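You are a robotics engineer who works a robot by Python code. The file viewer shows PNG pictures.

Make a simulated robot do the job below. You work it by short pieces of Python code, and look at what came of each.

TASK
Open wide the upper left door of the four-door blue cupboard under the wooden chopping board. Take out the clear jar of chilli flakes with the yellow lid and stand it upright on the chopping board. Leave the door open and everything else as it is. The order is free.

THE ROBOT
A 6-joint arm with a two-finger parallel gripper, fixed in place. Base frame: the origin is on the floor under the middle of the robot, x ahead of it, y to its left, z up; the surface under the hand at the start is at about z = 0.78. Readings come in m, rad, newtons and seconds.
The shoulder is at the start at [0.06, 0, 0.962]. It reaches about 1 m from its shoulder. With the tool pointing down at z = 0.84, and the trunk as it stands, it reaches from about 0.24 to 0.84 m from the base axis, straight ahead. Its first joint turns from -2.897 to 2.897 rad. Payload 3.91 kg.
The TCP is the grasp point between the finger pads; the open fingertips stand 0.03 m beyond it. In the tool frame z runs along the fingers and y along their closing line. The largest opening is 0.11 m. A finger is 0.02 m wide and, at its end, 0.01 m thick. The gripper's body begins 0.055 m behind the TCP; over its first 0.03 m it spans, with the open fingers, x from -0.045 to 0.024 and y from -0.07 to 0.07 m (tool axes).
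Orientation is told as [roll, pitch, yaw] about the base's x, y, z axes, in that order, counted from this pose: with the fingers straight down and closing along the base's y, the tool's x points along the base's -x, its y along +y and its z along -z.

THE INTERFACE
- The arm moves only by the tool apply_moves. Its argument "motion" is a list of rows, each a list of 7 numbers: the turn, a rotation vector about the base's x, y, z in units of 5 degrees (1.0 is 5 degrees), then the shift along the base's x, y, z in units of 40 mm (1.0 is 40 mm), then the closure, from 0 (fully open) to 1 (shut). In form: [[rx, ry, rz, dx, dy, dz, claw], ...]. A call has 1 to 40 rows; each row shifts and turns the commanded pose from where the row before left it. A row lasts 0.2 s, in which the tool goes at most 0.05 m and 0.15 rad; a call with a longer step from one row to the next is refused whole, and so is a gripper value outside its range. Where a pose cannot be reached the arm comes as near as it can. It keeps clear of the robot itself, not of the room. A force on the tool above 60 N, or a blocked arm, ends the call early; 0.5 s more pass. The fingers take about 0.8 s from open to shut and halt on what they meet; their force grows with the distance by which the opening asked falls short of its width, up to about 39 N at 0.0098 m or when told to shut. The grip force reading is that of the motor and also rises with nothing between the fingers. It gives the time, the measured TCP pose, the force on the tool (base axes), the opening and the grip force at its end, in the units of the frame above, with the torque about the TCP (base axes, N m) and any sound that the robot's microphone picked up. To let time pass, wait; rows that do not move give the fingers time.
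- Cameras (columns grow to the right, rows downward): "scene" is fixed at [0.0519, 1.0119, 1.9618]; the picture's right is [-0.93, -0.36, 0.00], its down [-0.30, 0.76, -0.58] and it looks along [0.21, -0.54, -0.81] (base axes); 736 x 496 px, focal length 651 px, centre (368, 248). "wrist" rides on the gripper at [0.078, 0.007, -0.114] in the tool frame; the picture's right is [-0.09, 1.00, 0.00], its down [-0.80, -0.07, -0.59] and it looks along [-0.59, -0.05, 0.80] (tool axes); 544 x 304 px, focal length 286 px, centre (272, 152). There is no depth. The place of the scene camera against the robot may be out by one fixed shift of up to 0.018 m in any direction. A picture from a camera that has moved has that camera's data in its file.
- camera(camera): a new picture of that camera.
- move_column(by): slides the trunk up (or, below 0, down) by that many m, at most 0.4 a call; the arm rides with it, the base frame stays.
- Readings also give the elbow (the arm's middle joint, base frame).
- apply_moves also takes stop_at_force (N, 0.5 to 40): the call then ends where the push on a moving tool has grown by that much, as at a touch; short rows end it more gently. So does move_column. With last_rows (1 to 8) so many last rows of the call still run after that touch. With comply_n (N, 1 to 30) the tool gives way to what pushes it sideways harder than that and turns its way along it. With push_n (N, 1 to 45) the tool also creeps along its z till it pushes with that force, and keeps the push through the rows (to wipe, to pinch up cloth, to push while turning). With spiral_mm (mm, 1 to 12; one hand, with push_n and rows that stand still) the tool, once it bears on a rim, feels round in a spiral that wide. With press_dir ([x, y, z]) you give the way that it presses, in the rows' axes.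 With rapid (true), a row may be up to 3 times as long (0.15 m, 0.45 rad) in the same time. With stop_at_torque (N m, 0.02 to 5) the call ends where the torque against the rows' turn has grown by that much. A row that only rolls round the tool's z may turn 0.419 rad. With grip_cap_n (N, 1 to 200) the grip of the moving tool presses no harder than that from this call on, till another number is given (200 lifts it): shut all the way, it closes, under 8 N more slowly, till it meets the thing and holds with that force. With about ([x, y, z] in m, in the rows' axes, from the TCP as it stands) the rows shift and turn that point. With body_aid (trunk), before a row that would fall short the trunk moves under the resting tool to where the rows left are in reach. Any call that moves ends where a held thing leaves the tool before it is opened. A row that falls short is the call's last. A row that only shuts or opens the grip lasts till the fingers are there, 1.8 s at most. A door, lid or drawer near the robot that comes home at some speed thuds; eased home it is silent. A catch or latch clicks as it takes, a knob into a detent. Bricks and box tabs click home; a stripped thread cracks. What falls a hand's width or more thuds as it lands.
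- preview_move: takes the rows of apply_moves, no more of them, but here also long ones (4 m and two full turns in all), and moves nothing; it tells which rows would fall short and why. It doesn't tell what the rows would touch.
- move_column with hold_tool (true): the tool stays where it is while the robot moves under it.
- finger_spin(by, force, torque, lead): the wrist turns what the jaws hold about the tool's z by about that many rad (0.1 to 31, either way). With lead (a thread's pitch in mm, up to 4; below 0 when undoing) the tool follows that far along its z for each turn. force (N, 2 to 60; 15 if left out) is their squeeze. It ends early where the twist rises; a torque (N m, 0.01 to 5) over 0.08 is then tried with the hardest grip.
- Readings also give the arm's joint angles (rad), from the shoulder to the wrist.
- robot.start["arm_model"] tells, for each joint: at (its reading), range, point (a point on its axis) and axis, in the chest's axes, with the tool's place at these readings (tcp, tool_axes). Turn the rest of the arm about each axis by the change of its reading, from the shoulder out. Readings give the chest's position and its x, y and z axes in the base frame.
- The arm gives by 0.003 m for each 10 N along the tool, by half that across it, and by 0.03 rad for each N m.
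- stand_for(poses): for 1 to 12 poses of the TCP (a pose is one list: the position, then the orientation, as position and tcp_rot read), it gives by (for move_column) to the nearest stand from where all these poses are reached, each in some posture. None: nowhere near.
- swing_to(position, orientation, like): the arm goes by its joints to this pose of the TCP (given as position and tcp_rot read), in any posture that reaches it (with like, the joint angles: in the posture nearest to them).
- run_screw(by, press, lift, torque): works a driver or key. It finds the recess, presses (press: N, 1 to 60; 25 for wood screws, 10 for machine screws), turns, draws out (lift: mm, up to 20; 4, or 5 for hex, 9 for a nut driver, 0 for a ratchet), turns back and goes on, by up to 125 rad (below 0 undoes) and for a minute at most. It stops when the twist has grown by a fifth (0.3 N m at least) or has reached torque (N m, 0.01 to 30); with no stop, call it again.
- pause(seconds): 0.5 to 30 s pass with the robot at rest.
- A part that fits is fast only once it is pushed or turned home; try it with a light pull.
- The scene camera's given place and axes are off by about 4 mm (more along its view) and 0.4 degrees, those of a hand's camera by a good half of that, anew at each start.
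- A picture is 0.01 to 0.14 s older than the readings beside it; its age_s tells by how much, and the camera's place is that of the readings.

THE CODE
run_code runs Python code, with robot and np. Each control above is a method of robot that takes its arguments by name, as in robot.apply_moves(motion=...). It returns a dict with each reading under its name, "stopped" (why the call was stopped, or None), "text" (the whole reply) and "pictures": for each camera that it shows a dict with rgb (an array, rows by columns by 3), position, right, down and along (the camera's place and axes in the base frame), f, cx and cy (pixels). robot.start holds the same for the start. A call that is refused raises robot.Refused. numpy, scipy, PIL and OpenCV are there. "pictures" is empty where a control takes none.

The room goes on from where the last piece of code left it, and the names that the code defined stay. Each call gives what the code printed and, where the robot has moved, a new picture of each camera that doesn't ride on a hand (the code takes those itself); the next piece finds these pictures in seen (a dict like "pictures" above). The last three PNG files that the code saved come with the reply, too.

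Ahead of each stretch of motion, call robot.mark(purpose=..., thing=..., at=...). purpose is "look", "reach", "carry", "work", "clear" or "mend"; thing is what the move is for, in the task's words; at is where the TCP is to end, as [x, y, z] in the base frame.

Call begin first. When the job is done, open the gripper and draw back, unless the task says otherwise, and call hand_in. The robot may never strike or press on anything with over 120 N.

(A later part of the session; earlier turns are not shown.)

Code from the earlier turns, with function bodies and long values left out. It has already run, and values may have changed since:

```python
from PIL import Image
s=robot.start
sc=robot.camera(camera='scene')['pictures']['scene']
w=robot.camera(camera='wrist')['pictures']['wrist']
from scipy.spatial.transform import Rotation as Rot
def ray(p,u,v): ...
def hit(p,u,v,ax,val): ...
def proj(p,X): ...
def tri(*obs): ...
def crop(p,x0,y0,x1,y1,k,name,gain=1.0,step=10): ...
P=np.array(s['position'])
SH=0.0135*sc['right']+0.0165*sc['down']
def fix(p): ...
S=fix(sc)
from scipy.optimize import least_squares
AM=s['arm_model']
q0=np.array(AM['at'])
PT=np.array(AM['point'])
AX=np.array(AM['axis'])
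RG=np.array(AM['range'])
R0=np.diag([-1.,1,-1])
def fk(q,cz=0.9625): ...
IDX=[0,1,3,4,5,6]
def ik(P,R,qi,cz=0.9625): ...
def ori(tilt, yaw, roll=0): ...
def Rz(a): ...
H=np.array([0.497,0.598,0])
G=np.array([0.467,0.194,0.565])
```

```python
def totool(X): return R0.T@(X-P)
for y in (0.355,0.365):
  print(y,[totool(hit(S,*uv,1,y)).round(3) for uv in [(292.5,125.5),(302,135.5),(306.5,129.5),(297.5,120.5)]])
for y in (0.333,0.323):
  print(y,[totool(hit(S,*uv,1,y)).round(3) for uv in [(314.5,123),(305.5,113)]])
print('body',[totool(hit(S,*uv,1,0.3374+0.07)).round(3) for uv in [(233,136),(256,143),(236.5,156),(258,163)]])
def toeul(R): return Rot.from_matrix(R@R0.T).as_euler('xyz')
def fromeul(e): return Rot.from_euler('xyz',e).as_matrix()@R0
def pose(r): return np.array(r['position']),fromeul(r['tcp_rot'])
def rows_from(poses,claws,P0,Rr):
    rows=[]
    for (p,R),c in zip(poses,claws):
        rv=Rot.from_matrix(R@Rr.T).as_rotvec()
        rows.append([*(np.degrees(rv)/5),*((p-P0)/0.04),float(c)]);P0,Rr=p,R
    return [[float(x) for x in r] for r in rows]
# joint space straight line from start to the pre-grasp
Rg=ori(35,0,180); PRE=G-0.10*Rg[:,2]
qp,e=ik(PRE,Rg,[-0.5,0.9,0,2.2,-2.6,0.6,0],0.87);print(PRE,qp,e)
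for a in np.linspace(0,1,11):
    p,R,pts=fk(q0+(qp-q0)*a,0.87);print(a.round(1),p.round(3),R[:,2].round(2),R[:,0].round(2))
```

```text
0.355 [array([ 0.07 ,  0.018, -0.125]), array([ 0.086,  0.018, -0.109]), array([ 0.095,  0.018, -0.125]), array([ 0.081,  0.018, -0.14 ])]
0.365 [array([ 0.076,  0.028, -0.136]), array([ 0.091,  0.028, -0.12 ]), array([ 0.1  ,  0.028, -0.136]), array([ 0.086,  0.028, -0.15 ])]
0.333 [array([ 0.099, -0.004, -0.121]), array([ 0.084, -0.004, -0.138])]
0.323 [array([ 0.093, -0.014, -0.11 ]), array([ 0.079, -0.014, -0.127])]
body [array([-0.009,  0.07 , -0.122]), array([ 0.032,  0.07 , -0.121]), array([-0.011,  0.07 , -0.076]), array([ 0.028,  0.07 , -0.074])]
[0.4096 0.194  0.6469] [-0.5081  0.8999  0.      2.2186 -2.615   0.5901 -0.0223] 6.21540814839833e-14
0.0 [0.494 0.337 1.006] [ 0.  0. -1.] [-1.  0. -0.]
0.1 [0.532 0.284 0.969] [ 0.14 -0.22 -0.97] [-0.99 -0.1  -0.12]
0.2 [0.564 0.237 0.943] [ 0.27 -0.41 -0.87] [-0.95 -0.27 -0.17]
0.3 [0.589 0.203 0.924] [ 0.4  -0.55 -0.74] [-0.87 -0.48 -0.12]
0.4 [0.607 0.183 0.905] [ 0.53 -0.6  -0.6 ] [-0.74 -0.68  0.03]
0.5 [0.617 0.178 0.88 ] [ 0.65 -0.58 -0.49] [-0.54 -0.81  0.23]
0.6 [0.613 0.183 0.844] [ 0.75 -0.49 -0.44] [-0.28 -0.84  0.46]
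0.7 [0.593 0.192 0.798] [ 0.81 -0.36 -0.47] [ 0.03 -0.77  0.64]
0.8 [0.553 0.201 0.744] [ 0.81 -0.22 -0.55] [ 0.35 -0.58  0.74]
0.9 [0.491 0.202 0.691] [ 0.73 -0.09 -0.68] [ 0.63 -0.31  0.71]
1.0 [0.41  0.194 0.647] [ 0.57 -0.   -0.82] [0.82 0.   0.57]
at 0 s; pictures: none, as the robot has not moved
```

```python
def bez(ps,t):
    ps=[np.array(p,float) for p in ps]
    while len(ps)>1: ps=[a+(b-a)*t for a,b in zip(ps[:-1],ps[1:])]
    return ps[0]
def ease(t,k=0.2):
    # trapezoid speed profile
    v=1/(1-k)
    if t<k: return v*t*t/(2*k)
    if t>1-k: return 1-v*(1-t)**2/(2*k)
    return v*(t-k/2)
def path1(Ps,N=30):
    out=[];cl=[]
    for i in range(1,N+1):
        t=ease(i/N,0.15)
        out.append((bez([Ps,[0.42,0.27,0.97],[0.35,0.194,0.78],PRE],t),ori(35*min(1,t*1.15),0,-180*t)));cl.append(0.55*min(1,t*1.3))
    return out,cl
ps,cl=path1(P-[0,0,0.09]);q=q0.copy()
for p,R in ps:
    q,e=ik(p,R,q,0.8725);print(p.round(3),R[:,0].round(2),q.round(2),round(e,4),'cam',(p+R@[0.097,0.007,-0.122]).round(3))
rows=rows_from(ps,cl,P-[0,0,0.09],R0);print(np.linalg.norm(np.array(rows)[:,:3],axis=1).max()*np.radians(5),np.linalg.norm(np.array(rows)[:,3:6],axis=1).max()*.04)
```

```text
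[0.493 0.337 1.007] [-1.   -0.01 -0.  ] [-0.78  0.56  0.    1.02 -0.    1.57  0.77] 0.0 cam [0.396 0.342 1.129]
[0.49  0.334 1.006] [-1.   -0.05 -0.01] [-0.78  0.54  0.    1.04 -0.01  1.55  0.73] 0.0 cam [0.392 0.336 1.126]
[0.485 0.329 1.003] [-0.99 -0.12 -0.03] [-0.79  0.52  0.    1.08 -0.02  1.52  0.67] 0.0 cam [0.385 0.324 1.122]
[0.479 0.323 0.998] [-0.97 -0.22 -0.05] [-0.79  0.5   0.    1.14 -0.04  1.47  0.58] 0.0 cam [0.377 0.309 1.115]
[0.47  0.315 0.99 ] [-0.94 -0.33 -0.07] [-0.8   0.46  0.    1.21 -0.06  1.42  0.47] 0.0 cam [0.368 0.29  1.105]
[0.462 0.307 0.982] [-0.89 -0.45 -0.09] [-0.81  0.43  0.    1.28 -0.08  1.36  0.36] 0.0 cam [0.36  0.27  1.094]
[0.454 0.299 0.972] [-0.83 -0.55 -0.11] [-0.82  0.41  0.    1.35 -0.1   1.29  0.26] 0.0 cam [0.354 0.252 1.082]
[0.446 0.291 0.961] [-0.75 -0.65 -0.12] [-0.83  0.38  0.    1.43 -0.12  1.23  0.16] 0.0 cam [0.35  0.234 1.069]
[0.438 0.284 0.95 ] [-0.66 -0.74 -0.12] [-0.84  0.36  0.    1.5  -0.15  1.17  0.06] 0.0 cam [0.347 0.217 1.056]
[0.431 0.276 0.937] [-0.56 -0.82 -0.12] [-0.85  0.34  0.    1.57 -0.18  1.1  -0.03] 0.0 cam [0.345 0.201 1.043]
[0.424 0.268 0.924] [-0.46 -0.88 -0.11] [-0.86  0.33  0.    1.64 -0.21  1.03 -0.12] 0.0 cam [0.345 0.186 1.03 ]
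[0.418 0.261 0.909] [-0.35 -0.93 -0.1 ] [-0.87  0.32  0.    1.71 -0.25  0.96 -0.2 ] 0.0 cam [0.345 0.173 1.016]
[0.412 0.254 0.894] [-0.23 -0.97 -0.07] [-0.88  0.31  0.    1.78 -0.29  0.88 -0.28] 0.0 cam [0.347 0.162 1.002]
[0.407 0.247 0.879] [-0.12 -0.99 -0.04] [-0.88  0.31  0.    1.84 -0.35  0.81 -0.34] 0.0 cam [0.35  0.152 0.989]
[0.402 0.24  0.863] [-0. -1. -0.] [-0.89  0.32  0.    1.91 -0.41  0.73 -0.4 ] 0.0 cam [0.353 0.143 0.975]
[0.397 0.234 0.847] [ 0.11 -0.99  0.05] [-0.89  0.33  0.    1.98 -0.5   0.65 -0.43] 0.0 cam [0.357 0.137 0.962]
[0.394 0.228 0.83 ] [ 0.22 -0.97  0.1 ] [-0.89  0.35  0.    2.04 -0.61  0.57 -0.43] 0.0 cam [0.361 0.132 0.949]
[0.391 0.223 0.813] [ 0.33 -0.93  0.15] [-0.88  0.38  0.    2.11 -0.77  0.49 -0.4 ] 0.0 cam [0.366 0.13  0.936]
[0.389 0.217 0.796] [ 0.42 -0.88  0.21] [-0.85  0.42  0.    2.18 -1.    0.41 -0.31] 0.0 cam [0.37  0.129 0.922]
[0.388 0.213 0.778] [ 0.51 -0.82  0.27] [-0.79  0.46  0.    2.23 -1.32  0.35 -0.15] 0.0 cam [0.375 0.129 0.91 ]
[0.387 0.208 0.761] [ 0.59 -0.74  0.33] [-0.72  0.51  0.    2.27 -1.69  0.33  0.04] 0.0 cam [0.379 0.132 0.896]
[0.388 0.205 0.743] [ 0.65 -0.65  0.39] [-0.65  0.57  0.    2.29 -2.01  0.36  0.18] 0.0 cam [0.384 0.136 0.883]
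[0.389 0.201 0.726] [ 0.7  -0.55  0.45] [-0.61  0.63  0.    2.29 -2.23  0.4   0.25] 0.0 cam [0.388 0.142 0.87 ]
[0.391 0.199 0.709] [ 0.74 -0.45  0.5 ] [-0.58  0.69  0.    2.29 -2.39  0.47  0.26] 0.0 cam [0.392 0.149 0.857]
[0.395 0.197 0.692] [ 0.77 -0.33  0.54] [-0.56  0.76  0.    2.28 -2.48  0.52  0.22] 0.0 cam [0.398 0.158 0.843]
[0.399 0.195 0.676] [ 0.8  -0.22  0.56] [-0.54  0.81  0.    2.26 -2.54  0.55  0.15] 0.0 cam [0.405 0.167 0.829]
[0.403 0.194 0.663] [ 0.81 -0.12  0.57] [-0.52  0.85  0.    2.24 -2.58  0.57  0.08] 0.0 cam [0.411 0.175 0.817]
[0.407 0.194 0.654] [ 0.82 -0.05  0.57] [-0.51  0.88  0.    2.23 -2.6   0.59  0.03] 0.0 cam [0.416 0.182 0.809]
[0.409 0.194 0.649] [ 0.82 -0.01  0.57] [-0.51  0.9   0.    2.22 -2.62  0.59 -0.01] 0.0 cam [0.418 0.186 0.804]
[0.41  0.194 0.647] [ 0.82 -0.    0.57] [-0.51  0.91  0.    2.22 -2.62  0.6  -0.02] 0.0 cam [0.419 0.187 0.802]
0.12623845114569665 0.01817480009264321
at 0 s; pictures: none, as the robot has not moved
```

```python
robot.mark(purpose='reach',thing='handle of the upper left cupboard door',at=[float(x) for x in G])
r=robot.move_column(by=-0.09)
Pc,Rc=pose(r);print(Pc)
ps,cl=path1(Pc);rows=rows_from(ps,cl,Pc,Rc)
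pv=robot.preview_move(motion=rows);print(pv['text'])
print({k:v for k,v in pv.items() if k not in('text','pictures')})
```

```text
[0.4942 0.3371 1.0092]
every row is in reach
{'stopped': None, 'every row is in reach': ''}
at 2 s; pictures: scene
```

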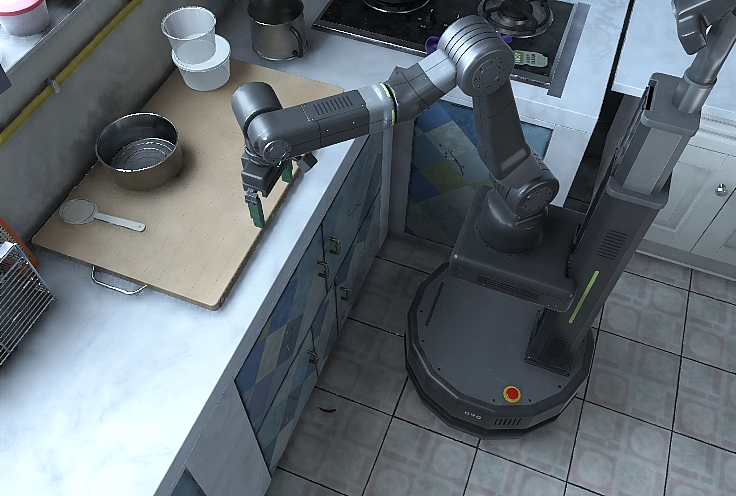

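```python
sc1=seen['scene']; w1=robot.camera(camera='wrist')['pictures']['wrist']
r=robot.apply_moves(motion=rows);print(r['text'])
w2=robot.camera(camera='wrist')['pictures']['wrist']
Image.fromarray(w2['rgb']).resize((1632,912),Image.LANCZOS).save('a.png')
print(w2['position'],[proj(w2,X) for X in ([0.471,0.194,0.58],[0.471,0.194,0.523],[0.495,0.194,0.58])])
```

```text
clock: 8.9
position: [0.4089, 0.1924, 0.6466]
tcp_rot: [-0.002, 0.609, 3.139]
ft_force: [-0.6, 0.3, -0.1]
torque: [0.02, 0.0, 0.02]
gripper_width: 0.0491
finger_force: 0.0
joint angles: [-0.504, 0.911, 0.0, 2.218, -2.628, 0.599, -0.007]
elbow: [0.331, 0.151, 1.1761]
joints allow a turn about the tool's z of: [2.967, -2.967]
trunk travel left (down, up): [-0.287, 0.253]
chest position: [0.0011, 0.0005, 0.8715]
chest axes: [[1.0, 0.0, -0.0008], [0.0, 1.0, -0.0008], [0.0008, 0.0008, 1.0]]
[0.4077 0.1871 0.7843] [array([270.7016,  54.8719]), array([274.2536,  74.261 ]), array([268.189 ,  20.6833])]
at 9 s; pictures: scene, a.png
```

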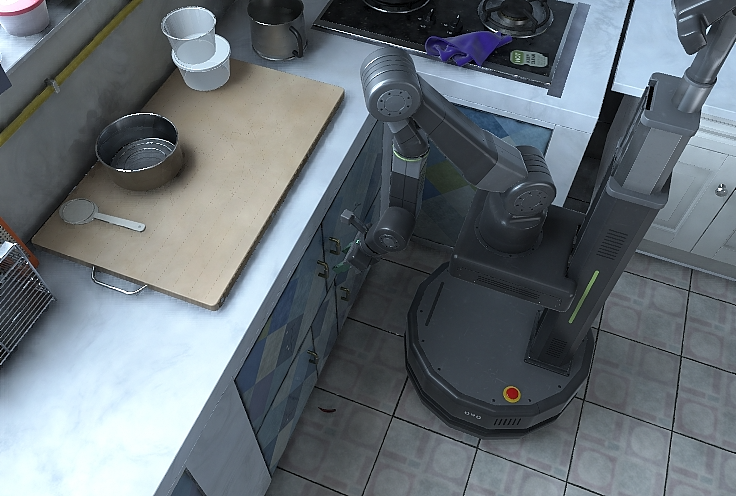

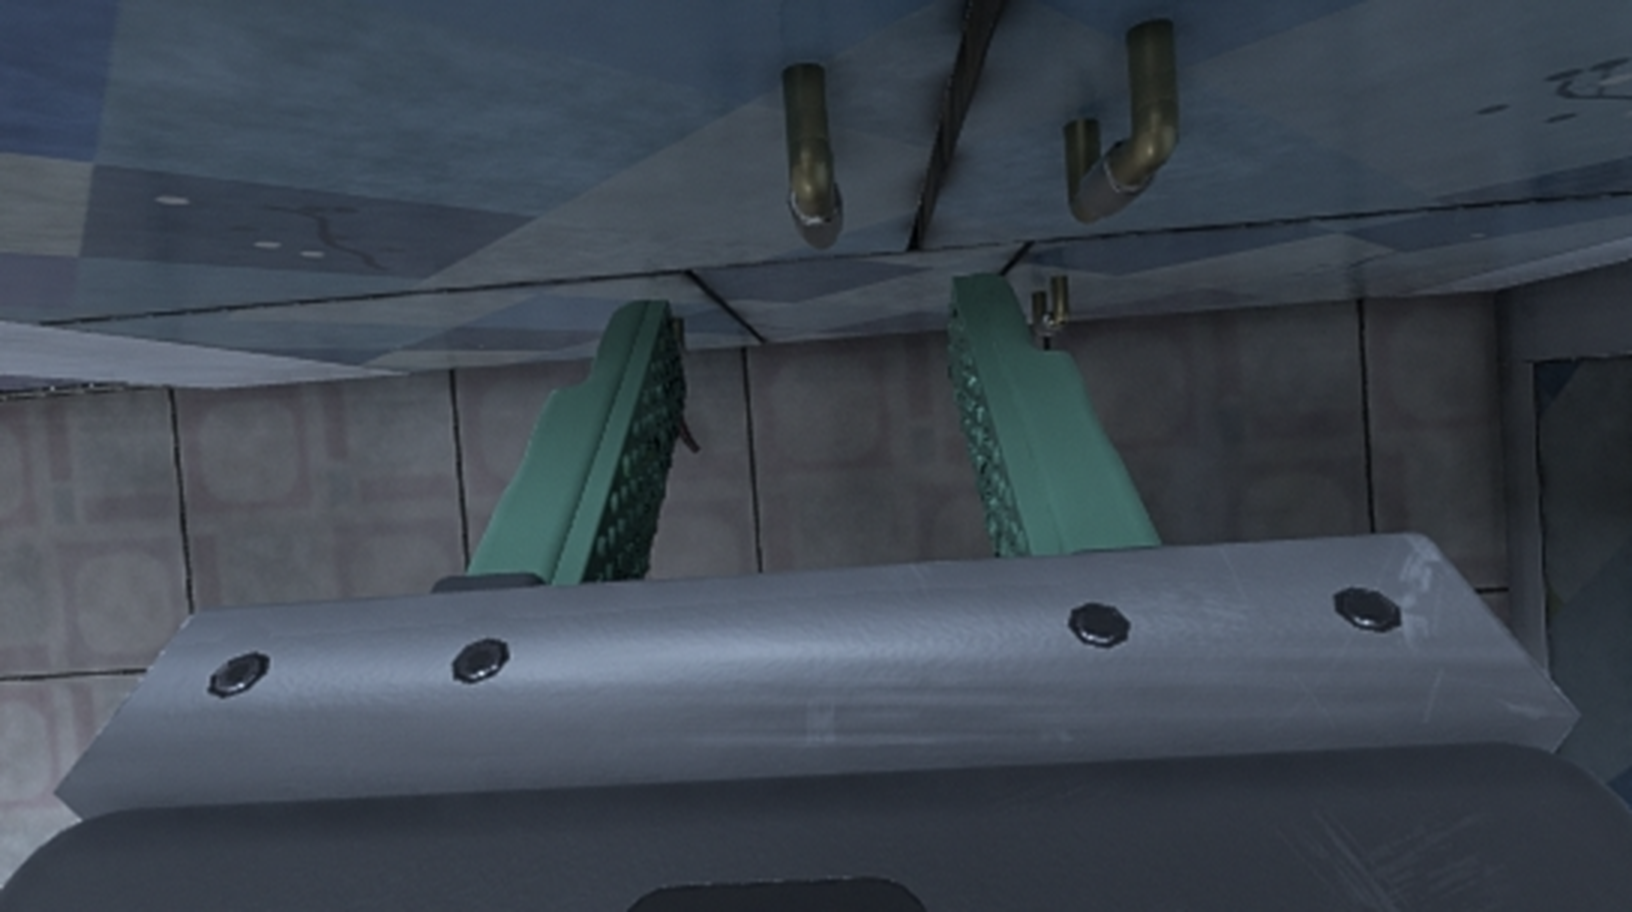

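```python
for n,a,b in [('root',(268,22.5),(318,261.5)),('r2top',(383.3,8),(330,238)),('r2bot',(360.3,41),(330.5,251)),('BR',(304.5,83),(327.2,292.5)),('BL',(13,108),(256,435.5)),('lowgap',(229,90),(311,326)),('lowgap2',(343,80.5),(334.5,279)),('sleeve',(272,67),(326.3,270.5)),('sleeve2',(376,56),(338.3,246))]:
    print(n,tri((w2,*a),(S,*b)))
print([hit(w2,*uv,2,0) for uv in [(150,123),(254,114),(453,99)]])
crop(seen['scene'],300,190,420,310,8,'a.png',1.6)
```

```text
root (array([0.4937, 0.194 , 0.5826]), [np.float64(0.000970418362697675), np.float64(0.0009704183626975713)])
r2top (array([0.4949, 0.1151, 0.5837]), [np.float64(0.0004812804114061807), np.float64(0.00048128041140609794)])
r2bot (array([0.4949, 0.1158, 0.5251]), [np.float64(0.0017384628711639963), np.float64(0.0017384628711639815)])
BR (array([0.4937, 0.1567, 0.3758]), [np.float64(0.002874903849051868), np.float64(0.0028749038490519163)])
BL (array([0.4947, 0.5988, 0.3686]), [np.float64(0.002636137256619526), np.float64(0.0026361372566195613)])
lowgap (array([0.4951, 0.2667, 0.365 ]), [np.float64(0.002958710072751752), np.float64(0.002958710072751644)])
lowgap2 (array([0.495 , 0.1009, 0.3654]), [np.float64(0.003233932921403471), np.float64(0.0032339329214035525)])
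sleeve (array([0.4711, 0.1947, 0.5544]), [np.float64(0.0017262326324200758), np.float64(0.0017262326324201176)])
sleeve2 (array([0.4715, 0.114 , 0.5579]), [np.float64(0.001728077367345775), np.float64(0.0017280773673457274)])
[array([ 0.4928,  0.5647, -0.    ]), array([0.4947, 0.2712, 0.    ]), array([ 0.4922, -0.2588,  0.    ])]
at 9 s; pictures: a.png
```

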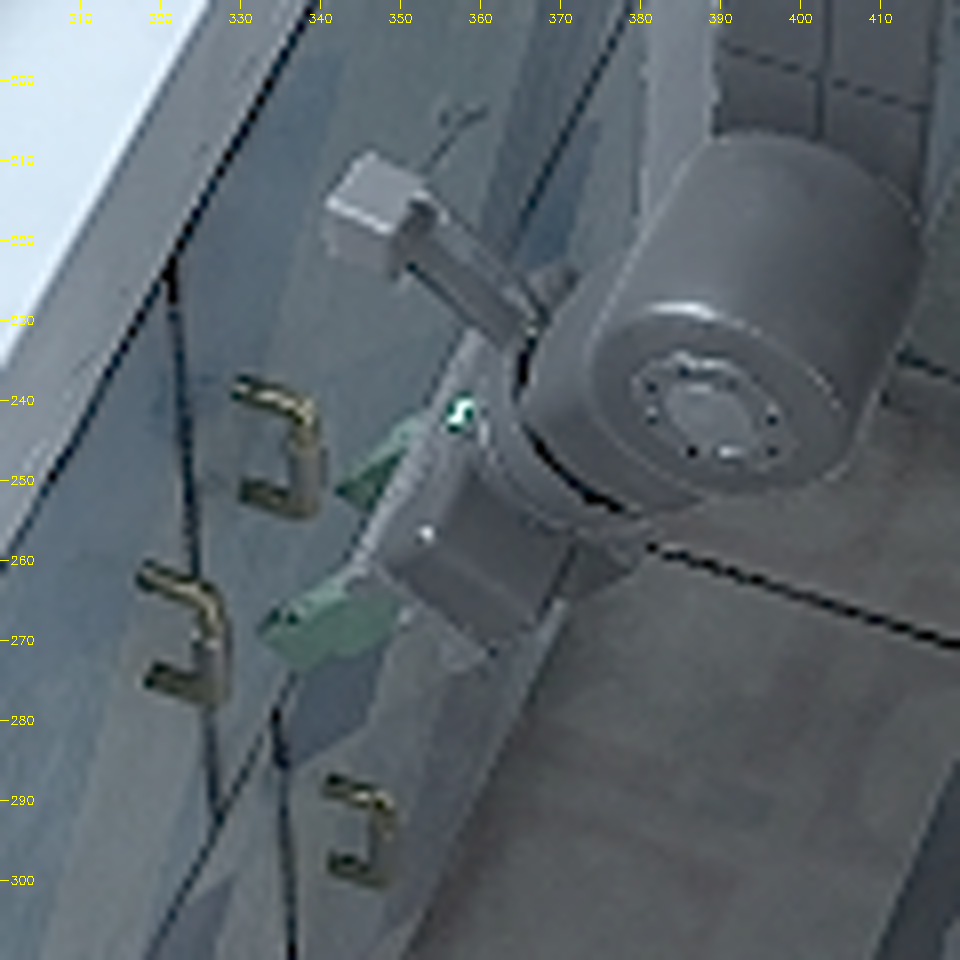

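```python
from scipy.spatial.transform import Slerp
def line(Pa,Ra,Pb,Rb,N,k=0.3):
    sl=Slerp([0,1],Rot.from_matrix([Ra,Rb]));out=[]
    for i in range(1,N+1):
        t=min(1,ease(i/N,k)); out.append((Pa+(Pb-Pa)*t,sl(t).as_matrix()))
    return out
G=np.array([0.463,0.1945,0.566])
Pc,Rc=pose(r)
ps=line(Pc,Rc,G,Rg,7)
rows=rows_from(ps,[0.55]*3+[0.6,0.65,0.7,0.7],Pc,Rc)+[[0,0,0,0,0,0,1.0]]
r=robot.apply_moves(motion=rows);print(r['text'])
w3=robot.camera(camera='wrist')['pictures']['wrist']
Image.fromarray(w3['rgb']).resize((1088,608),Image.LANCZOS).save('a.png')
```

```text
clock: 11.4
position: [0.462, 0.1934, 0.5671]
tcp_rot: [0.0, 0.609, 3.14]
ft_force: [-0.6, -5.5, -0.4]
torque: [0.03, -0.04, -0.05]
gripper_width: 0.0097
finger_force: 38.9
joint angles: [-0.424, 1.148, 0.0, 2.019, -2.73, 0.634, 0.017]
elbow: [0.4019, 0.1533, 1.0938]
joints allow a turn about the tool's z of: [2.967, -2.967]
trunk travel left (down, up): [-0.287, 0.253]
chest position: [0.0002, 0.0004, 0.8725]
chest axes: [[1.0, -0.0003, -0.0012], [0.0003, 1.0, -0.0005], [0.0012, 0.0005, 1.0]]
at 11 s; pictures: scene, a.png
```

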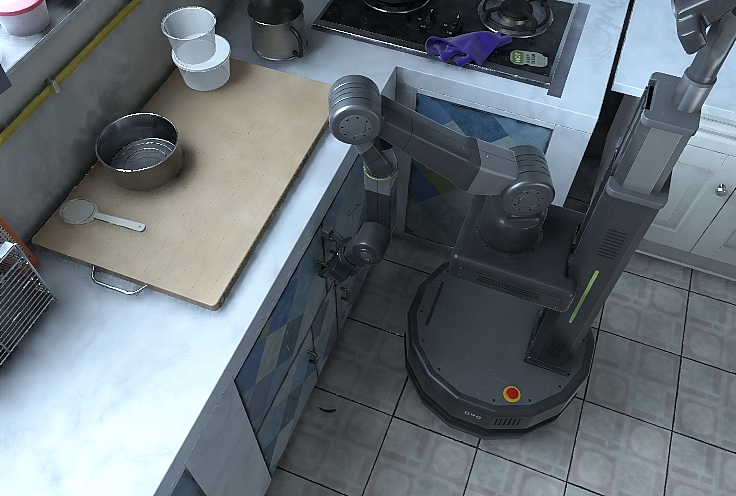

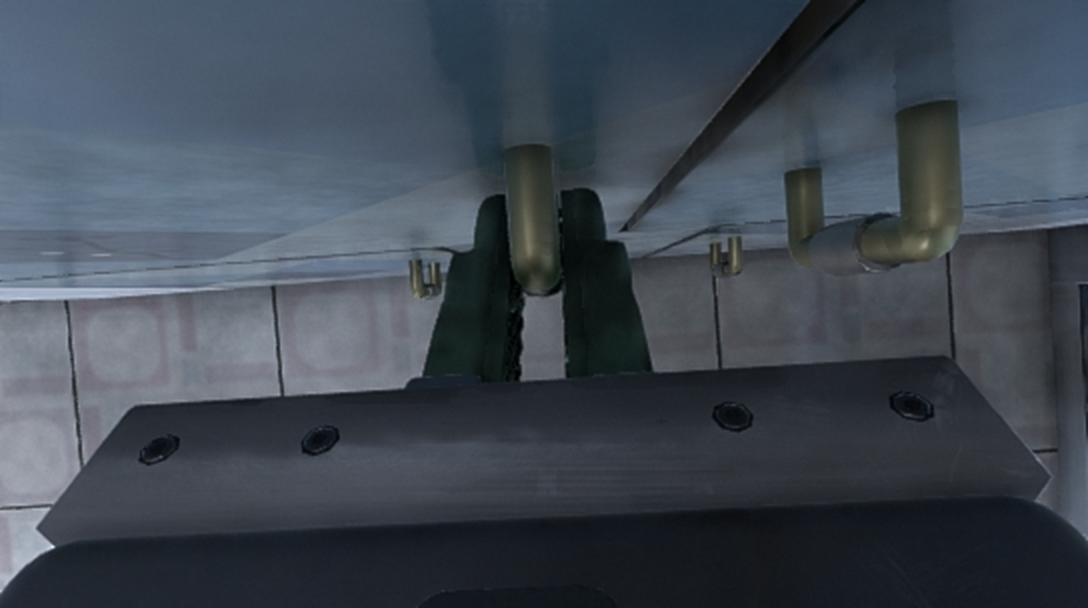

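```python
H=np.array([0.497,0.597,0])
Pg,Rgm=pose(r)
robot.mark(purpose='work',thing='upper left cupboard door',at=[float(x) for x in H+Rz(-92)@(Pg-H)])
def arc(Pa,Ra,H,ang,N,k=0.25):
    return [(H+Rz(-ang*ease(i/N,k))@(Pa-H),Rz(-ang*ease(i/N,k))@Ra) for i in range(1,N+1)]
ps=arc(Pg,Rgm,H,40,20)
rows=rows_from(ps,[1]*20,Pg,Rgm)
pv=robot.preview_move(motion=rows);print(pv['text'])
if 'every row is in reach' in pv['text']:
    r=robot.apply_moves(motion=rows,comply_n=10);print(r['text']);print(ps[-1][0],toeul(ps[-1][1]))
    w4=robot.camera(camera='wrist')['pictures']['wrist']
    Image.fromarray(w4['rgb']).resize((1088,608),Image.LANCZOS).save('a.png')
```

```text
every row is in reach
clock: 15.9
position: [0.2084, 0.3092, 0.5662]
tcp_rot: [0.002, 0.613, 2.455]
ft_force: [-7.0, -6.2, -0.1]
torque: [0.16, -0.03, 0.03]
gripper_width: 0.0098
finger_force: 39.7
joint angles: [-1.529, 1.148, 0.0, 1.957, -0.887, 0.635, -0.049]
elbow: [0.0746, 0.3709, 1.0939]
joints allow a turn about the tool's z of: [2.967, -2.967]
trunk travel left (down, up): [-0.287, 0.253]
chest position: [-0.0011, 0.0015, 0.8723]
chest axes: [[1.0, 0.0001, 0.0007], [-0.0001, 1.0, -0.0015], [-0.0007, 0.0015, 1.0]]
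[0.2108 0.3103 0.5671] [0.     0.609  2.4419]
at 16 s; pictures: scene, a.png
```

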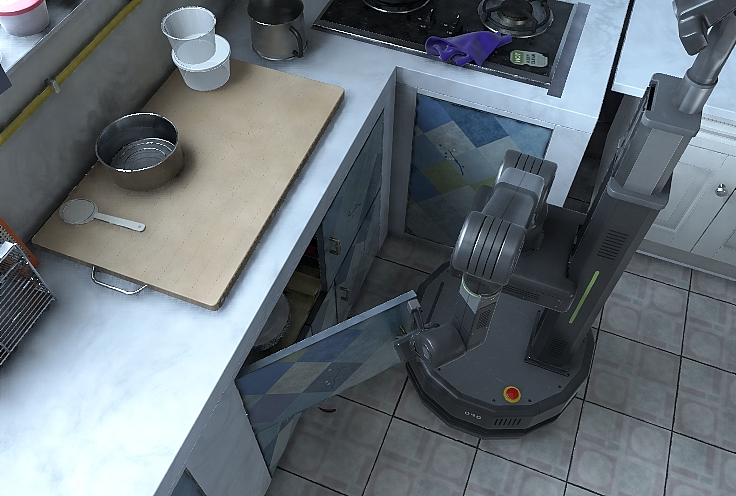

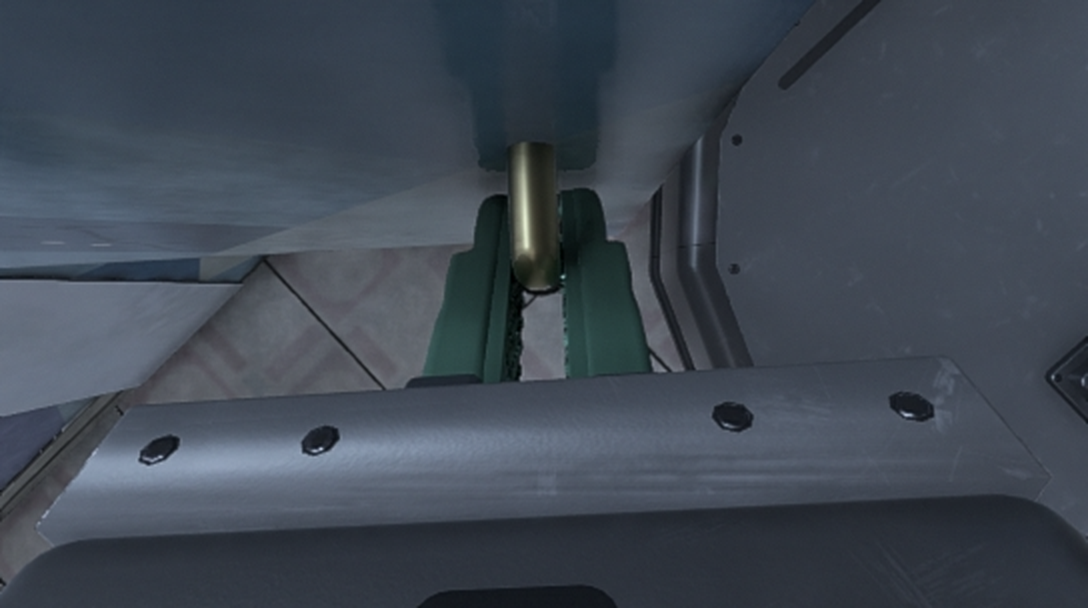

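```python
H=np.array([0.492,0.597,0])
def dang(Pc):
    a=Pg-H;b=Pc-H
    return (np.degrees(np.arctan2(a[1],a[0])-np.arctan2(b[1],b[0])))%360, np.linalg.norm(b[:2])
Pc,Rc=pose(r);a,rad=dang(Pc);print(a,rad,dang(Pg))
ps=arc(Pc,Rc,H,86-a,18);rows=rows_from(ps,[1]*18,Pc,Rc)
pv=robot.preview_move(motion=rows);print(pv['text'])
if 'every row is in reach' in pv['text']:
    r=robot.apply_moves(motion=rows,comply_n=10);print(r['text']);print(ps[-1][0],toeul(ps[-1][1]))
    Pc,Rc=pose(r);a,rad=dang(Pc);print(a,rad)
    for end in (94,93,92,91,90):
        ps=arc(Pc,Rc,H,end-a,5);rows=rows_from(ps,[1]*5,Pc,Rc)
        pv=robot.preview_move(motion=rows);print(end,pv['text'])
        if 'every row is in reach' in pv['text']: break
    if r['stopped'] is None and 'every row is in reach' in pv['text'] and np.linalg.norm(r['ft_force'])<20:
        r=robot.apply_moves(motion=rows,stop_at_force=12);print(r['text']);print(dang(pose(r)[0]))
    w5=robot.camera(camera='wrist')['pictures']['wrist']
    Image.fromarray(w5['rgb']).resize((1088,608),Image.LANCZOS).save('a.png')
    sc2=robot.camera(camera='scene')['pictures']['scene']
    crop(sc2,225,215,345,395,7,'b.png',2.0)
```

```text
40.32782640047341 0.40405172936147665 (np.float64(0.0), np.float64(0.40471342947819255))
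every row is in reach
clock: 20.0
position: [0.0897, 0.6004, 0.567]
tcp_rot: [0.001, 0.619, 1.66]
ft_force: [1.8, -0.7, 0.3]
torque: [-0.2, -0.12, -0.07]
gripper_width: 0.0098
finger_force: 38.6
joint angles: [-1.635, 1.494, 0.0, 0.592, -0.014, 1.674, -0.023]
elbow: [0.0356, 0.4273, 0.9557]
joints allow a turn about the tool's z of: [2.967, -2.967]
trunk travel left (down, up): [-0.287, 0.253]
chest position: [-0.0011, 0.0025, 0.8731]
chest axes: [[1.0, 0.0001, 0.0005], [-0.0001, 1.0, -0.0029], [-0.0005, 0.0029, 1.0]]
[0.088  0.5988 0.5662] [0.002  0.613  1.6579]
86.23318212893986 0.4023143671309788
94 every row is in reach
clock: 22.5
position: [0.0938, 0.656, 0.5668]
tcp_rot: [0.0, 0.616, 1.525]
ft_force: [3.0, -0.6, -0.5]
torque: [-0.27, -0.07, 0.02]
gripper_width: 0.0098
finger_force: 39.1
joint angles: [-1.604, 1.679, 0.0, 0.136, 0.049, 1.937, 0.082]
elbow: [0.0462, 0.4349, 0.8753]
joints allow a turn about the tool's z of: [2.793, -2.967]
trunk travel left (down, up): [-0.287, 0.253]
chest position: [-0.0008, 0.0028, 0.8731]
chest axes: [[1.0, -0.0001, 0.0003], [0.0001, 1.0, -0.0032], [-0.0003, 0.0032, 1.0]]
(np.float64(94.17697581042671), np.float64(0.40254718978027904))
at 23 s; pictures: scene, a.png, b.png
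```

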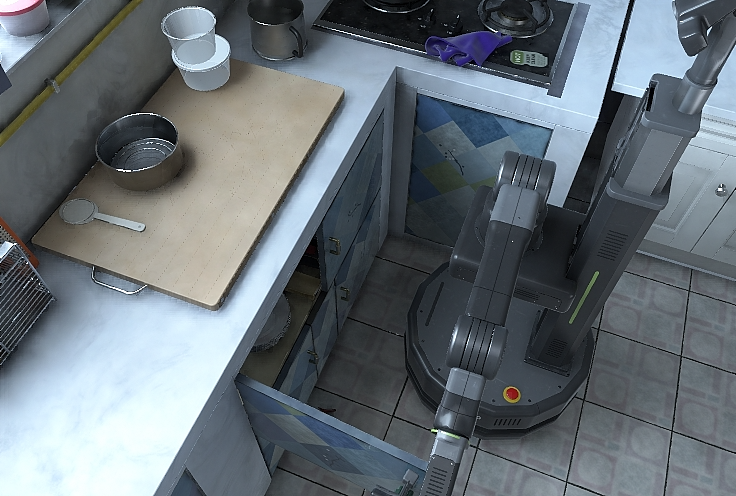

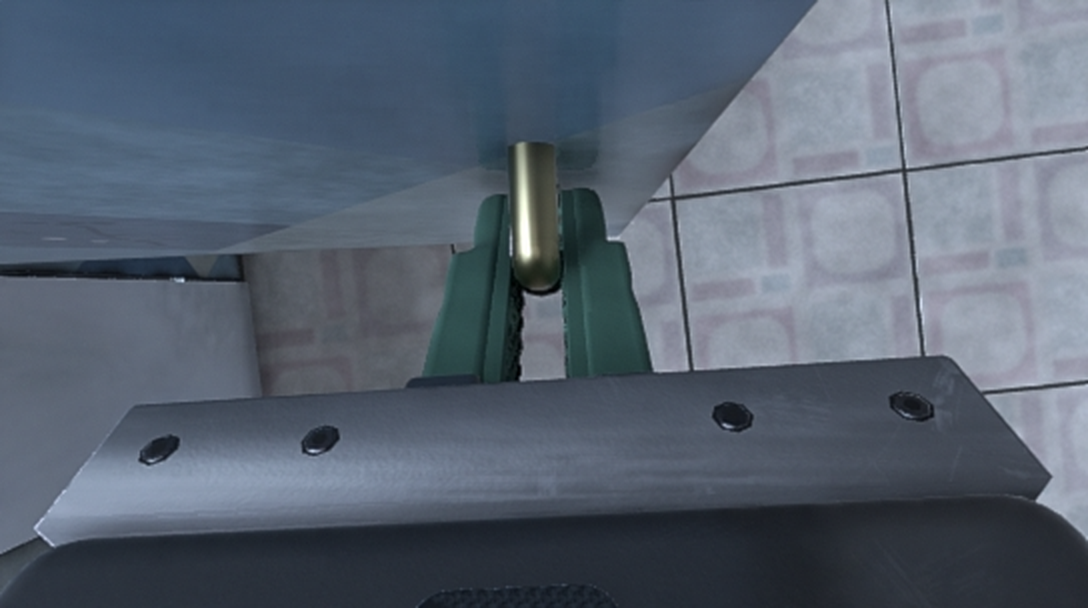

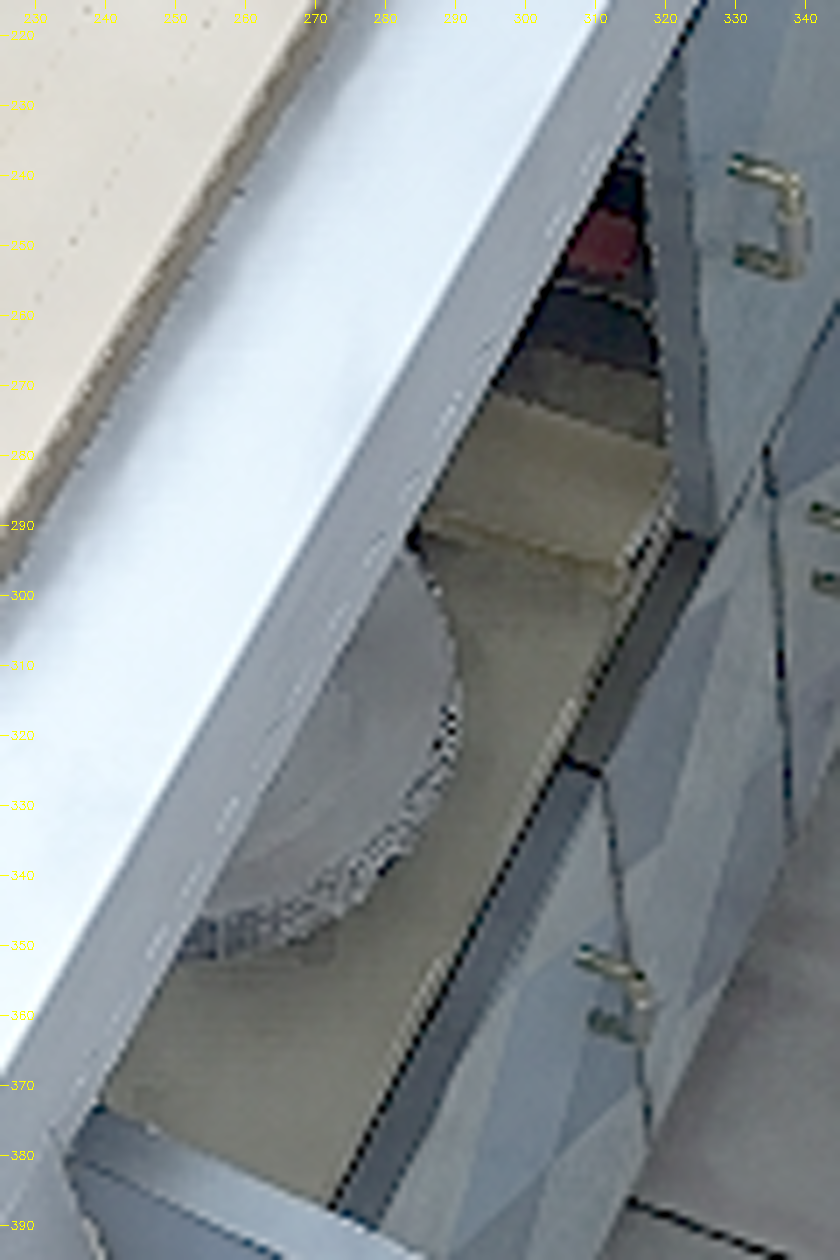

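```python
def boxpts(x,y,z,d=0.012):
    g=[np.linspace(a,b,max(2,int((b-a)/d)+1)) for a,b in (x,y,z)]
    Q=np.array(np.meshgrid(*g)).reshape(3,-1).T
    m=np.zeros(len(Q),bool)
    for i,(a,b) in enumerate((x,y,z)): m|=np.isclose(Q[:,i],a)|np.isclose(Q[:,i],b)
    return Q[m]
def parts(q,cz,op):
    p,R,pts=fk(q,cz);T=lambda Q:Q@R.T+p
    seg=lambda a,b,n=10:np.linspace(a,b,n)
    return {'fing':(T(np.r_[boxpts((-.01,.01),(op/2,op/2+.02),(-.055,.032)),boxpts((-.01,.01),(-op/2-.02,-op/2),(-.055,.032))]),0),
      'body':(T(boxpts((-.045,.03),(-.072,.072),(-.125,-.055))),0),'cam':(T(boxpts((.065,.098),(-.008,.02),(-.14,-.107))),0),
      'flange':(seg(p-0.15*R[:,2],pts[5],4),0.048),'wrist':(seg(pts[5],pts[7],4),0.06),'fore':(seg(pts[4],pts[7]),0.05),'fore0':(seg(pts[3],pts[4],4),0.06),'upper':(seg(pts[1],pts[3]),0.075)}
def bd(Q,b):
    lo,hi=np.array(b).T;d=np.maximum(lo-Q,Q-hi)
    return (np.linalg.norm(np.maximum(d,0),axis=1)+np.minimum(d.max(1),0)).min()
BOX={'counter':[(0.491,1.1),(-0.9,1.5),(0.693,0.78)],'board':[(0.565,1.03),(-0.15,0.505),(0.78,0.805)],'rdoor':[(0.494,0.515),(-0.4,0.157),(0,0.7)],'rhandle':[(0.463,0.5),(0.108,0.122),(0.52,0.59)],'low':[(0.494,1.1),(-0.4,0.7),(0,0.372)],'left':[(0.492,1.1),(0.597,0.9),(0,0.7)],'base':[(-0.3,0.28),(-0.28,0.28),(0,0.3)]}
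DOORA=94.2
def clear(q,cz,op,n=2,extra={}):
    res=[]
    for k,(Q,rad) in parts(q,cz,op).items():
        for b,B in {**BOX,**extra}.items(): res.append((round(float(bd(Q,B)-rad),3),k,b))
        res.append((round(float(bd((Q-H)@Rz(DOORA).T+H,[(0.494,0.516),(0.157,0.597),(0.372,0.695)])-rad),3),k,'door'))
    return sorted(res)[:n]
from scipy.interpolate import PchipInterpolator
def spl(keys,ts,N,k=0.12):
    f=PchipInterpolator(ts,np.array(keys,float));out=[];cl=[]
    for i in range(1,N+1):
        v=f(ts[-1]*min(1,ease(i/N,k)));out.append((v[:3],ori(v[3],v[4],180)));cl.append(float(np.clip(v[5],0,1)))
    return out,cl
def check(ps,cl,r,extra={},cz=None):
    q=np.array(r['joint angles']);cz=cz or r['chest position'][2]
    for (p,R),c in zip(ps,cl):
        q,e=ik(p,R,q,cz);print(p.round(3),q.round(2),round(e,4),clear(q,cz,0.11*(1-c),2,extra))
    return q
def lim(rows):
    a=np.array(rows);return np.linalg.norm(a[:,:3],axis=1).max()*np.radians(5),np.linalg.norm(a[:,3:6],axis=1).max()*.04
Pc,Rc=pose(r)
keys=[[*Pc,35.3,-92.6,0.6],[0.095,0.675,0.63,28,-92.6,0.6],[0.098,0.668,0.735,28,-88,0.6],[0.125,0.58,0.775,33,-70,0.55],[0.21,0.43,0.73,45,-40,0.4],[0.34,0.365,0.63,70,-10,0.2],[0.43,0.365,0.565,90,5,0.0]]
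ps,cl=spl(keys,[0,0.8,1.8,2.9,4.6,6.5,8],32)
qL=check(ps,cl,r);rows=rows_from(ps,cl,Pc,Rc);print(lim(rows));print(robot.preview_move(motion=rows)['text'])
S2=fix(sc2)
print('shelf edge',hit(S2,272,386,2,0.37),hit(S2,305,322,2,0.37))
for z in (0.39,0.43,0.46): print('bowl',z,[hit(S2,*uv,2,z).round(3) for uv in [(252,352),(274,346),(290,320),(285,294)]])
```

```text
[0.094 0.657 0.569] [-1.6   1.69  0.    0.1   0.05  1.95  0.08] 0.0 [(0.006, 'fing', 'door'), (0.022, 'cam', 'door')]
[0.094 0.661 0.577] [-1.6   1.67  0.    0.13  0.05  1.93  0.08] 0.0 [(0.01, 'fing', 'door'), (0.029, 'cam', 'door')]
[0.094 0.667 0.591] [-1.6   1.62  0.    0.17  0.04  1.89  0.08] 0.0 [(0.017, 'fing', 'door'), (0.041, 'cam', 'door')]
[0.095 0.673 0.612] [-1.6   1.57  0.    0.22  0.04  1.85  0.08] 0.0 [(0.024, 'fing', 'door'), (0.048, 'body', 'door')]
[0.095 0.675 0.637] [-1.6   1.52  0.    0.25  0.04  1.86  0.08] 0.0 [(0.026, 'fing', 'door'), (0.049, 'body', 'door')]
[0.096 0.674 0.67 ] [-1.61  1.47  0.    0.28  0.03  1.88  0.07] 0.0 [(0.024, 'fing', 'door'), (0.061, 'body', 'door')]
[0.097 0.672 0.704] [-1.61  1.42  0.    0.3   0.02  1.92  0.05] 0.0 [(0.021, 'fing', 'door'), (0.084, 'body', 'door')]
[0.098 0.669 0.73 ] [-1.61  1.37  0.    0.32  0.01  1.94  0.01] 0.0 [(0.021, 'fing', 'door'), (0.105, 'body', 'door')]
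[0.1   0.66  0.746] [-1.61  1.33  0.    0.38 -0.01  1.93 -0.03] 0.0 [(0.029, 'fing', 'door'), (0.114, 'body', 'door')]
[0.106 0.639 0.76 ] [-1.62  1.25  0.    0.52 -0.05  1.89 -0.11] 0.0 [(0.032, 'fing', 'door'), (0.114, 'body', 'door')]
[0.115 0.611 0.77 ] [-1.62  1.17  0.    0.68 -0.1   1.83 -0.19] 0.0 [(0.043, 'fing', 'door'), (0.106, 'body', 'door')]
[0.124 0.583 0.775] [-1.63  1.1   0.    0.82 -0.15  1.77 -0.27] 0.0 [(0.048, 'fing', 'door'), (0.102, 'body', 'door')]
[0.134 0.558 0.773] [-1.63  1.06  0.    0.95 -0.21  1.7  -0.33] 0.0 [(0.054, 'fing', 'door'), (0.098, 'body', 'door')]
[0.146 0.53  0.769] [-1.63  1.01  0.    1.09 -0.26  1.63 -0.39] 0.0 [(0.066, 'fing', 'door'), (0.091, 'body', 'door')]
[0.16  0.501 0.761] [-1.63  0.97  0.    1.22 -0.32  1.54 -0.44] 0.0 [(0.082, 'body', 'door'), (0.082, 'fing', 'door')]
[0.176 0.474 0.752] [-1.62  0.94  0.    1.35 -0.4   1.45 -0.47] 0.0 [(0.073, 'body', 'door'), (0.096, 'fing', 'door')]
[0.192 0.45  0.741] [-1.61  0.93  0.    1.46 -0.48  1.37 -0.49] 0.0 [(0.072, 'body', 'door'), (0.107, 'fing', 'door')]
[0.208 0.432 0.731] [-1.6   0.93  0.    1.55 -0.57  1.3  -0.49] 0.0 [(0.076, 'body', 'door'), (0.114, 'fing', 'door')]
[0.225 0.417 0.72 ] [-1.59  0.94  0.    1.63 -0.68  1.24 -0.48] 0.0 [(0.08, 'body', 'door'), (0.117, 'fing', 'door')]
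[0.244 0.404 0.706] [-1.57  0.97  0.    1.71 -0.81  1.18 -0.44] 0.0 [(0.085, 'body', 'door'), (0.121, 'fing', 'door')]
[0.264 0.391 0.69 ] [-1.53  1.    0.    1.78 -0.97  1.13 -0.36] 0.0 [(0.089, 'body', 'door'), (0.117, 'wrist', 'door')]
[0.285 0.38  0.674] [-1.49  1.06  0.    1.84 -1.15  1.11 -0.27] 0.0 [(0.1, 'body', 'door'), (0.117, 'wrist', 'door')]
[0.305 0.372 0.657] [-1.44  1.12  0.    1.88 -1.33  1.13 -0.16] 0.0 [(0.115, 'body', 'door'), (0.123, 'wrist', 'door')]
[0.325 0.366 0.641] [-1.39  1.18  0.    1.9  -1.5   1.17 -0.07] 0.0 [(0.127, 'body', 'door'), (0.131, 'fing', 'counter')]
[0.344 0.365 0.627] [-1.33  1.25  0.    1.89 -1.65  1.23  0.  ] 0.0 [(0.124, 'fing', 'counter'), (0.135, 'body', 'door')]
[0.361 0.365 0.614] [-1.27  1.31  0.    1.88 -1.78  1.31  0.05] 0.0 [(0.118, 'fing', 'counter'), (0.141, 'body', 'door')]
[0.379 0.365 0.601] [-1.21  1.38  0.    1.85 -1.89  1.39  0.09] 0.0 [(0.116, 'fing', 'counter'), (0.145, 'body', 'door')]
[0.396 0.365 0.589] [-1.15  1.44  0.    1.82 -2.    1.48  0.11] 0.0 [(0.116, 'fing', 'counter'), (0.142, 'fing', 'door')]
[0.411 0.365 0.578] [-1.1   1.5   0.    1.78 -2.09  1.56  0.12] 0.0 [(0.116, 'fing', 'counter'), (0.138, 'fing', 'door')]
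[0.422 0.365 0.571] [-1.06  1.54  0.    1.74 -2.15  1.61  0.12] 0.0 [(0.118, 'fing', 'counter'), (0.135, 'fing', 'door')]
[0.428 0.365 0.566] [-1.03  1.56  0.    1.72 -2.19  1.64  0.11] 0.0 [(0.119, 'fing', 'counter'), (0.133, 'fing', 'door')]
[0.43  0.365 0.565] [-1.03  1.57  0.    1.71 -2.2   1.65  0.11] 0.0 [(0.12, 'fing', 'counter'), (0.133, 'fing', 'door')]
(np.float64(0.10749558043025041), np.float64(0.034190507142879266))
every row is in reach
shelf edge [0.5183 0.4669 0.37  ] [0.5173 0.2638 0.37  ]
bowl 0.39 [array([0.604, 0.407, 0.39 ]), array([0.558, 0.37 , 0.39 ]), array([0.552, 0.283, 0.39 ]), array([0.601, 0.212, 0.39 ])]
bowl 0.43 [array([0.59 , 0.422, 0.43 ]), array([0.544, 0.386, 0.43 ]), array([0.539, 0.301, 0.43 ]), array([0.586, 0.233, 0.43 ])]
bowl 0.46 [array([0.579, 0.434, 0.46 ]), array([0.534, 0.399, 0.46 ]), array([0.529, 0.316, 0.46 ]), array([0.575, 0.249, 0.46 ])]
at 23 s; pictures: scene
```

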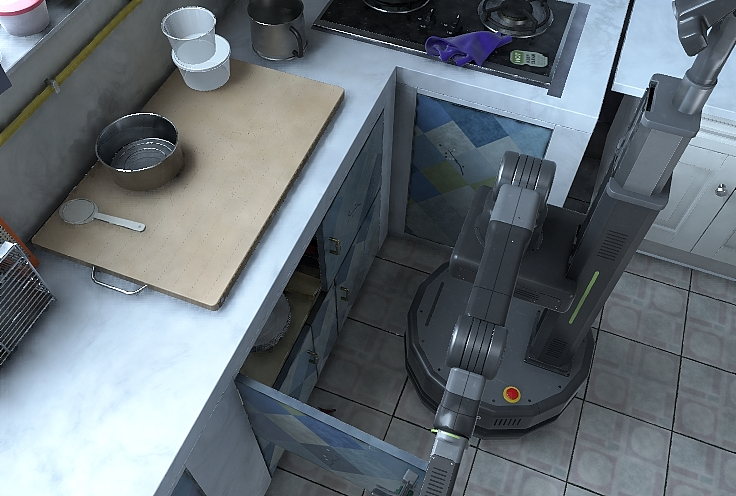

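```python
keys=[[*Pc,35.3,-92.6,0.6],[0.095,0.675,0.63,28,-92.6,0.6],[0.098,0.668,0.735,28,-88,0.6],[0.125,0.58,0.775,33,-70,0.55],[0.21,0.44,0.73,45,-40,0.4],[0.33,0.39,0.63,70,-12,0.2],[0.41,0.39,0.56,90,0,0.0]]
ps,cl=spl(keys,[0,0.8,1.8,2.9,4.6,6.5,8],30)
q=np.array(r['joint angles']);m=[]
for (p,R),c in zip(ps,cl):
    q,e=ik(p,R,q,0.873);m.append(clear(q,0.873,0.11*(1-c),1)[0][0])
print(m)
rows=rows_from(ps,cl,Pc,Rc)
assert 'every row is in reach' in robot.preview_move(motion=rows)['text'] and min(m[3:])>0.015
robot.mark(purpose='clear',thing='upper left cupboard door',at=[float(x) for x in Pc])
r=robot.apply_moves(motion=[[0,0,0,0,0,0,0.6]]);print(r['position'],r['gripper_width'],r['ft_force'])
assert r['gripper_width']>0.035
robot.mark(purpose='reach',thing='clear jar of chilli flakes with the yellow lid',at=[0.41,0.39,0.56])
r=robot.apply_moves(motion=rows);print(r['text'])
w6=robot.camera(camera='wrist')['pictures']['wrist']
crop(w6,0,0,544,220,3,'a.png',1.3,20)
```

```text
[0.006, 0.011, 0.019, 0.025, 0.025, 0.023, 0.019, 0.025, 0.029, 0.04, 0.047, 0.052, 0.063, 0.078, 0.072, 0.068, 0.068, 0.07, 0.071, 0.073, 0.083, 0.095, 0.103, 0.109, 0.114, 0.119, 0.117, 0.114, 0.112, 0.111]
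[0.0938, 0.6565, 0.5671] 0.0441 [-0.8, 0.0, 0.3]
clock: 30.3
position: [0.4117, 0.389, 0.559]
tcp_rot: [0.4, 1.562, -2.742]
ft_force: [0.4, 0.3, 0.7]
torque: [-0.04, -0.02, 0.02]
gripper_width: 0.1097
finger_force: 0.0
joint angles: [-1.147, 1.571, 0.0, 1.641, -1.993, 1.592, 0.063]
elbow: [0.2354, 0.3921, 0.9219]
joints allow a turn about the tool's z of: [2.793, -2.967]
trunk travel left (down, up): [-0.287, 0.253]
chest position: [0.0009, 0.0012, 0.8713]
chest axes: [[1.0, 0.0, -0.0005], [0.0, 1.0, -0.0019], [0.0005, 0.0019, 1.0]]
at 30 s; pictures: scene, a.png
```

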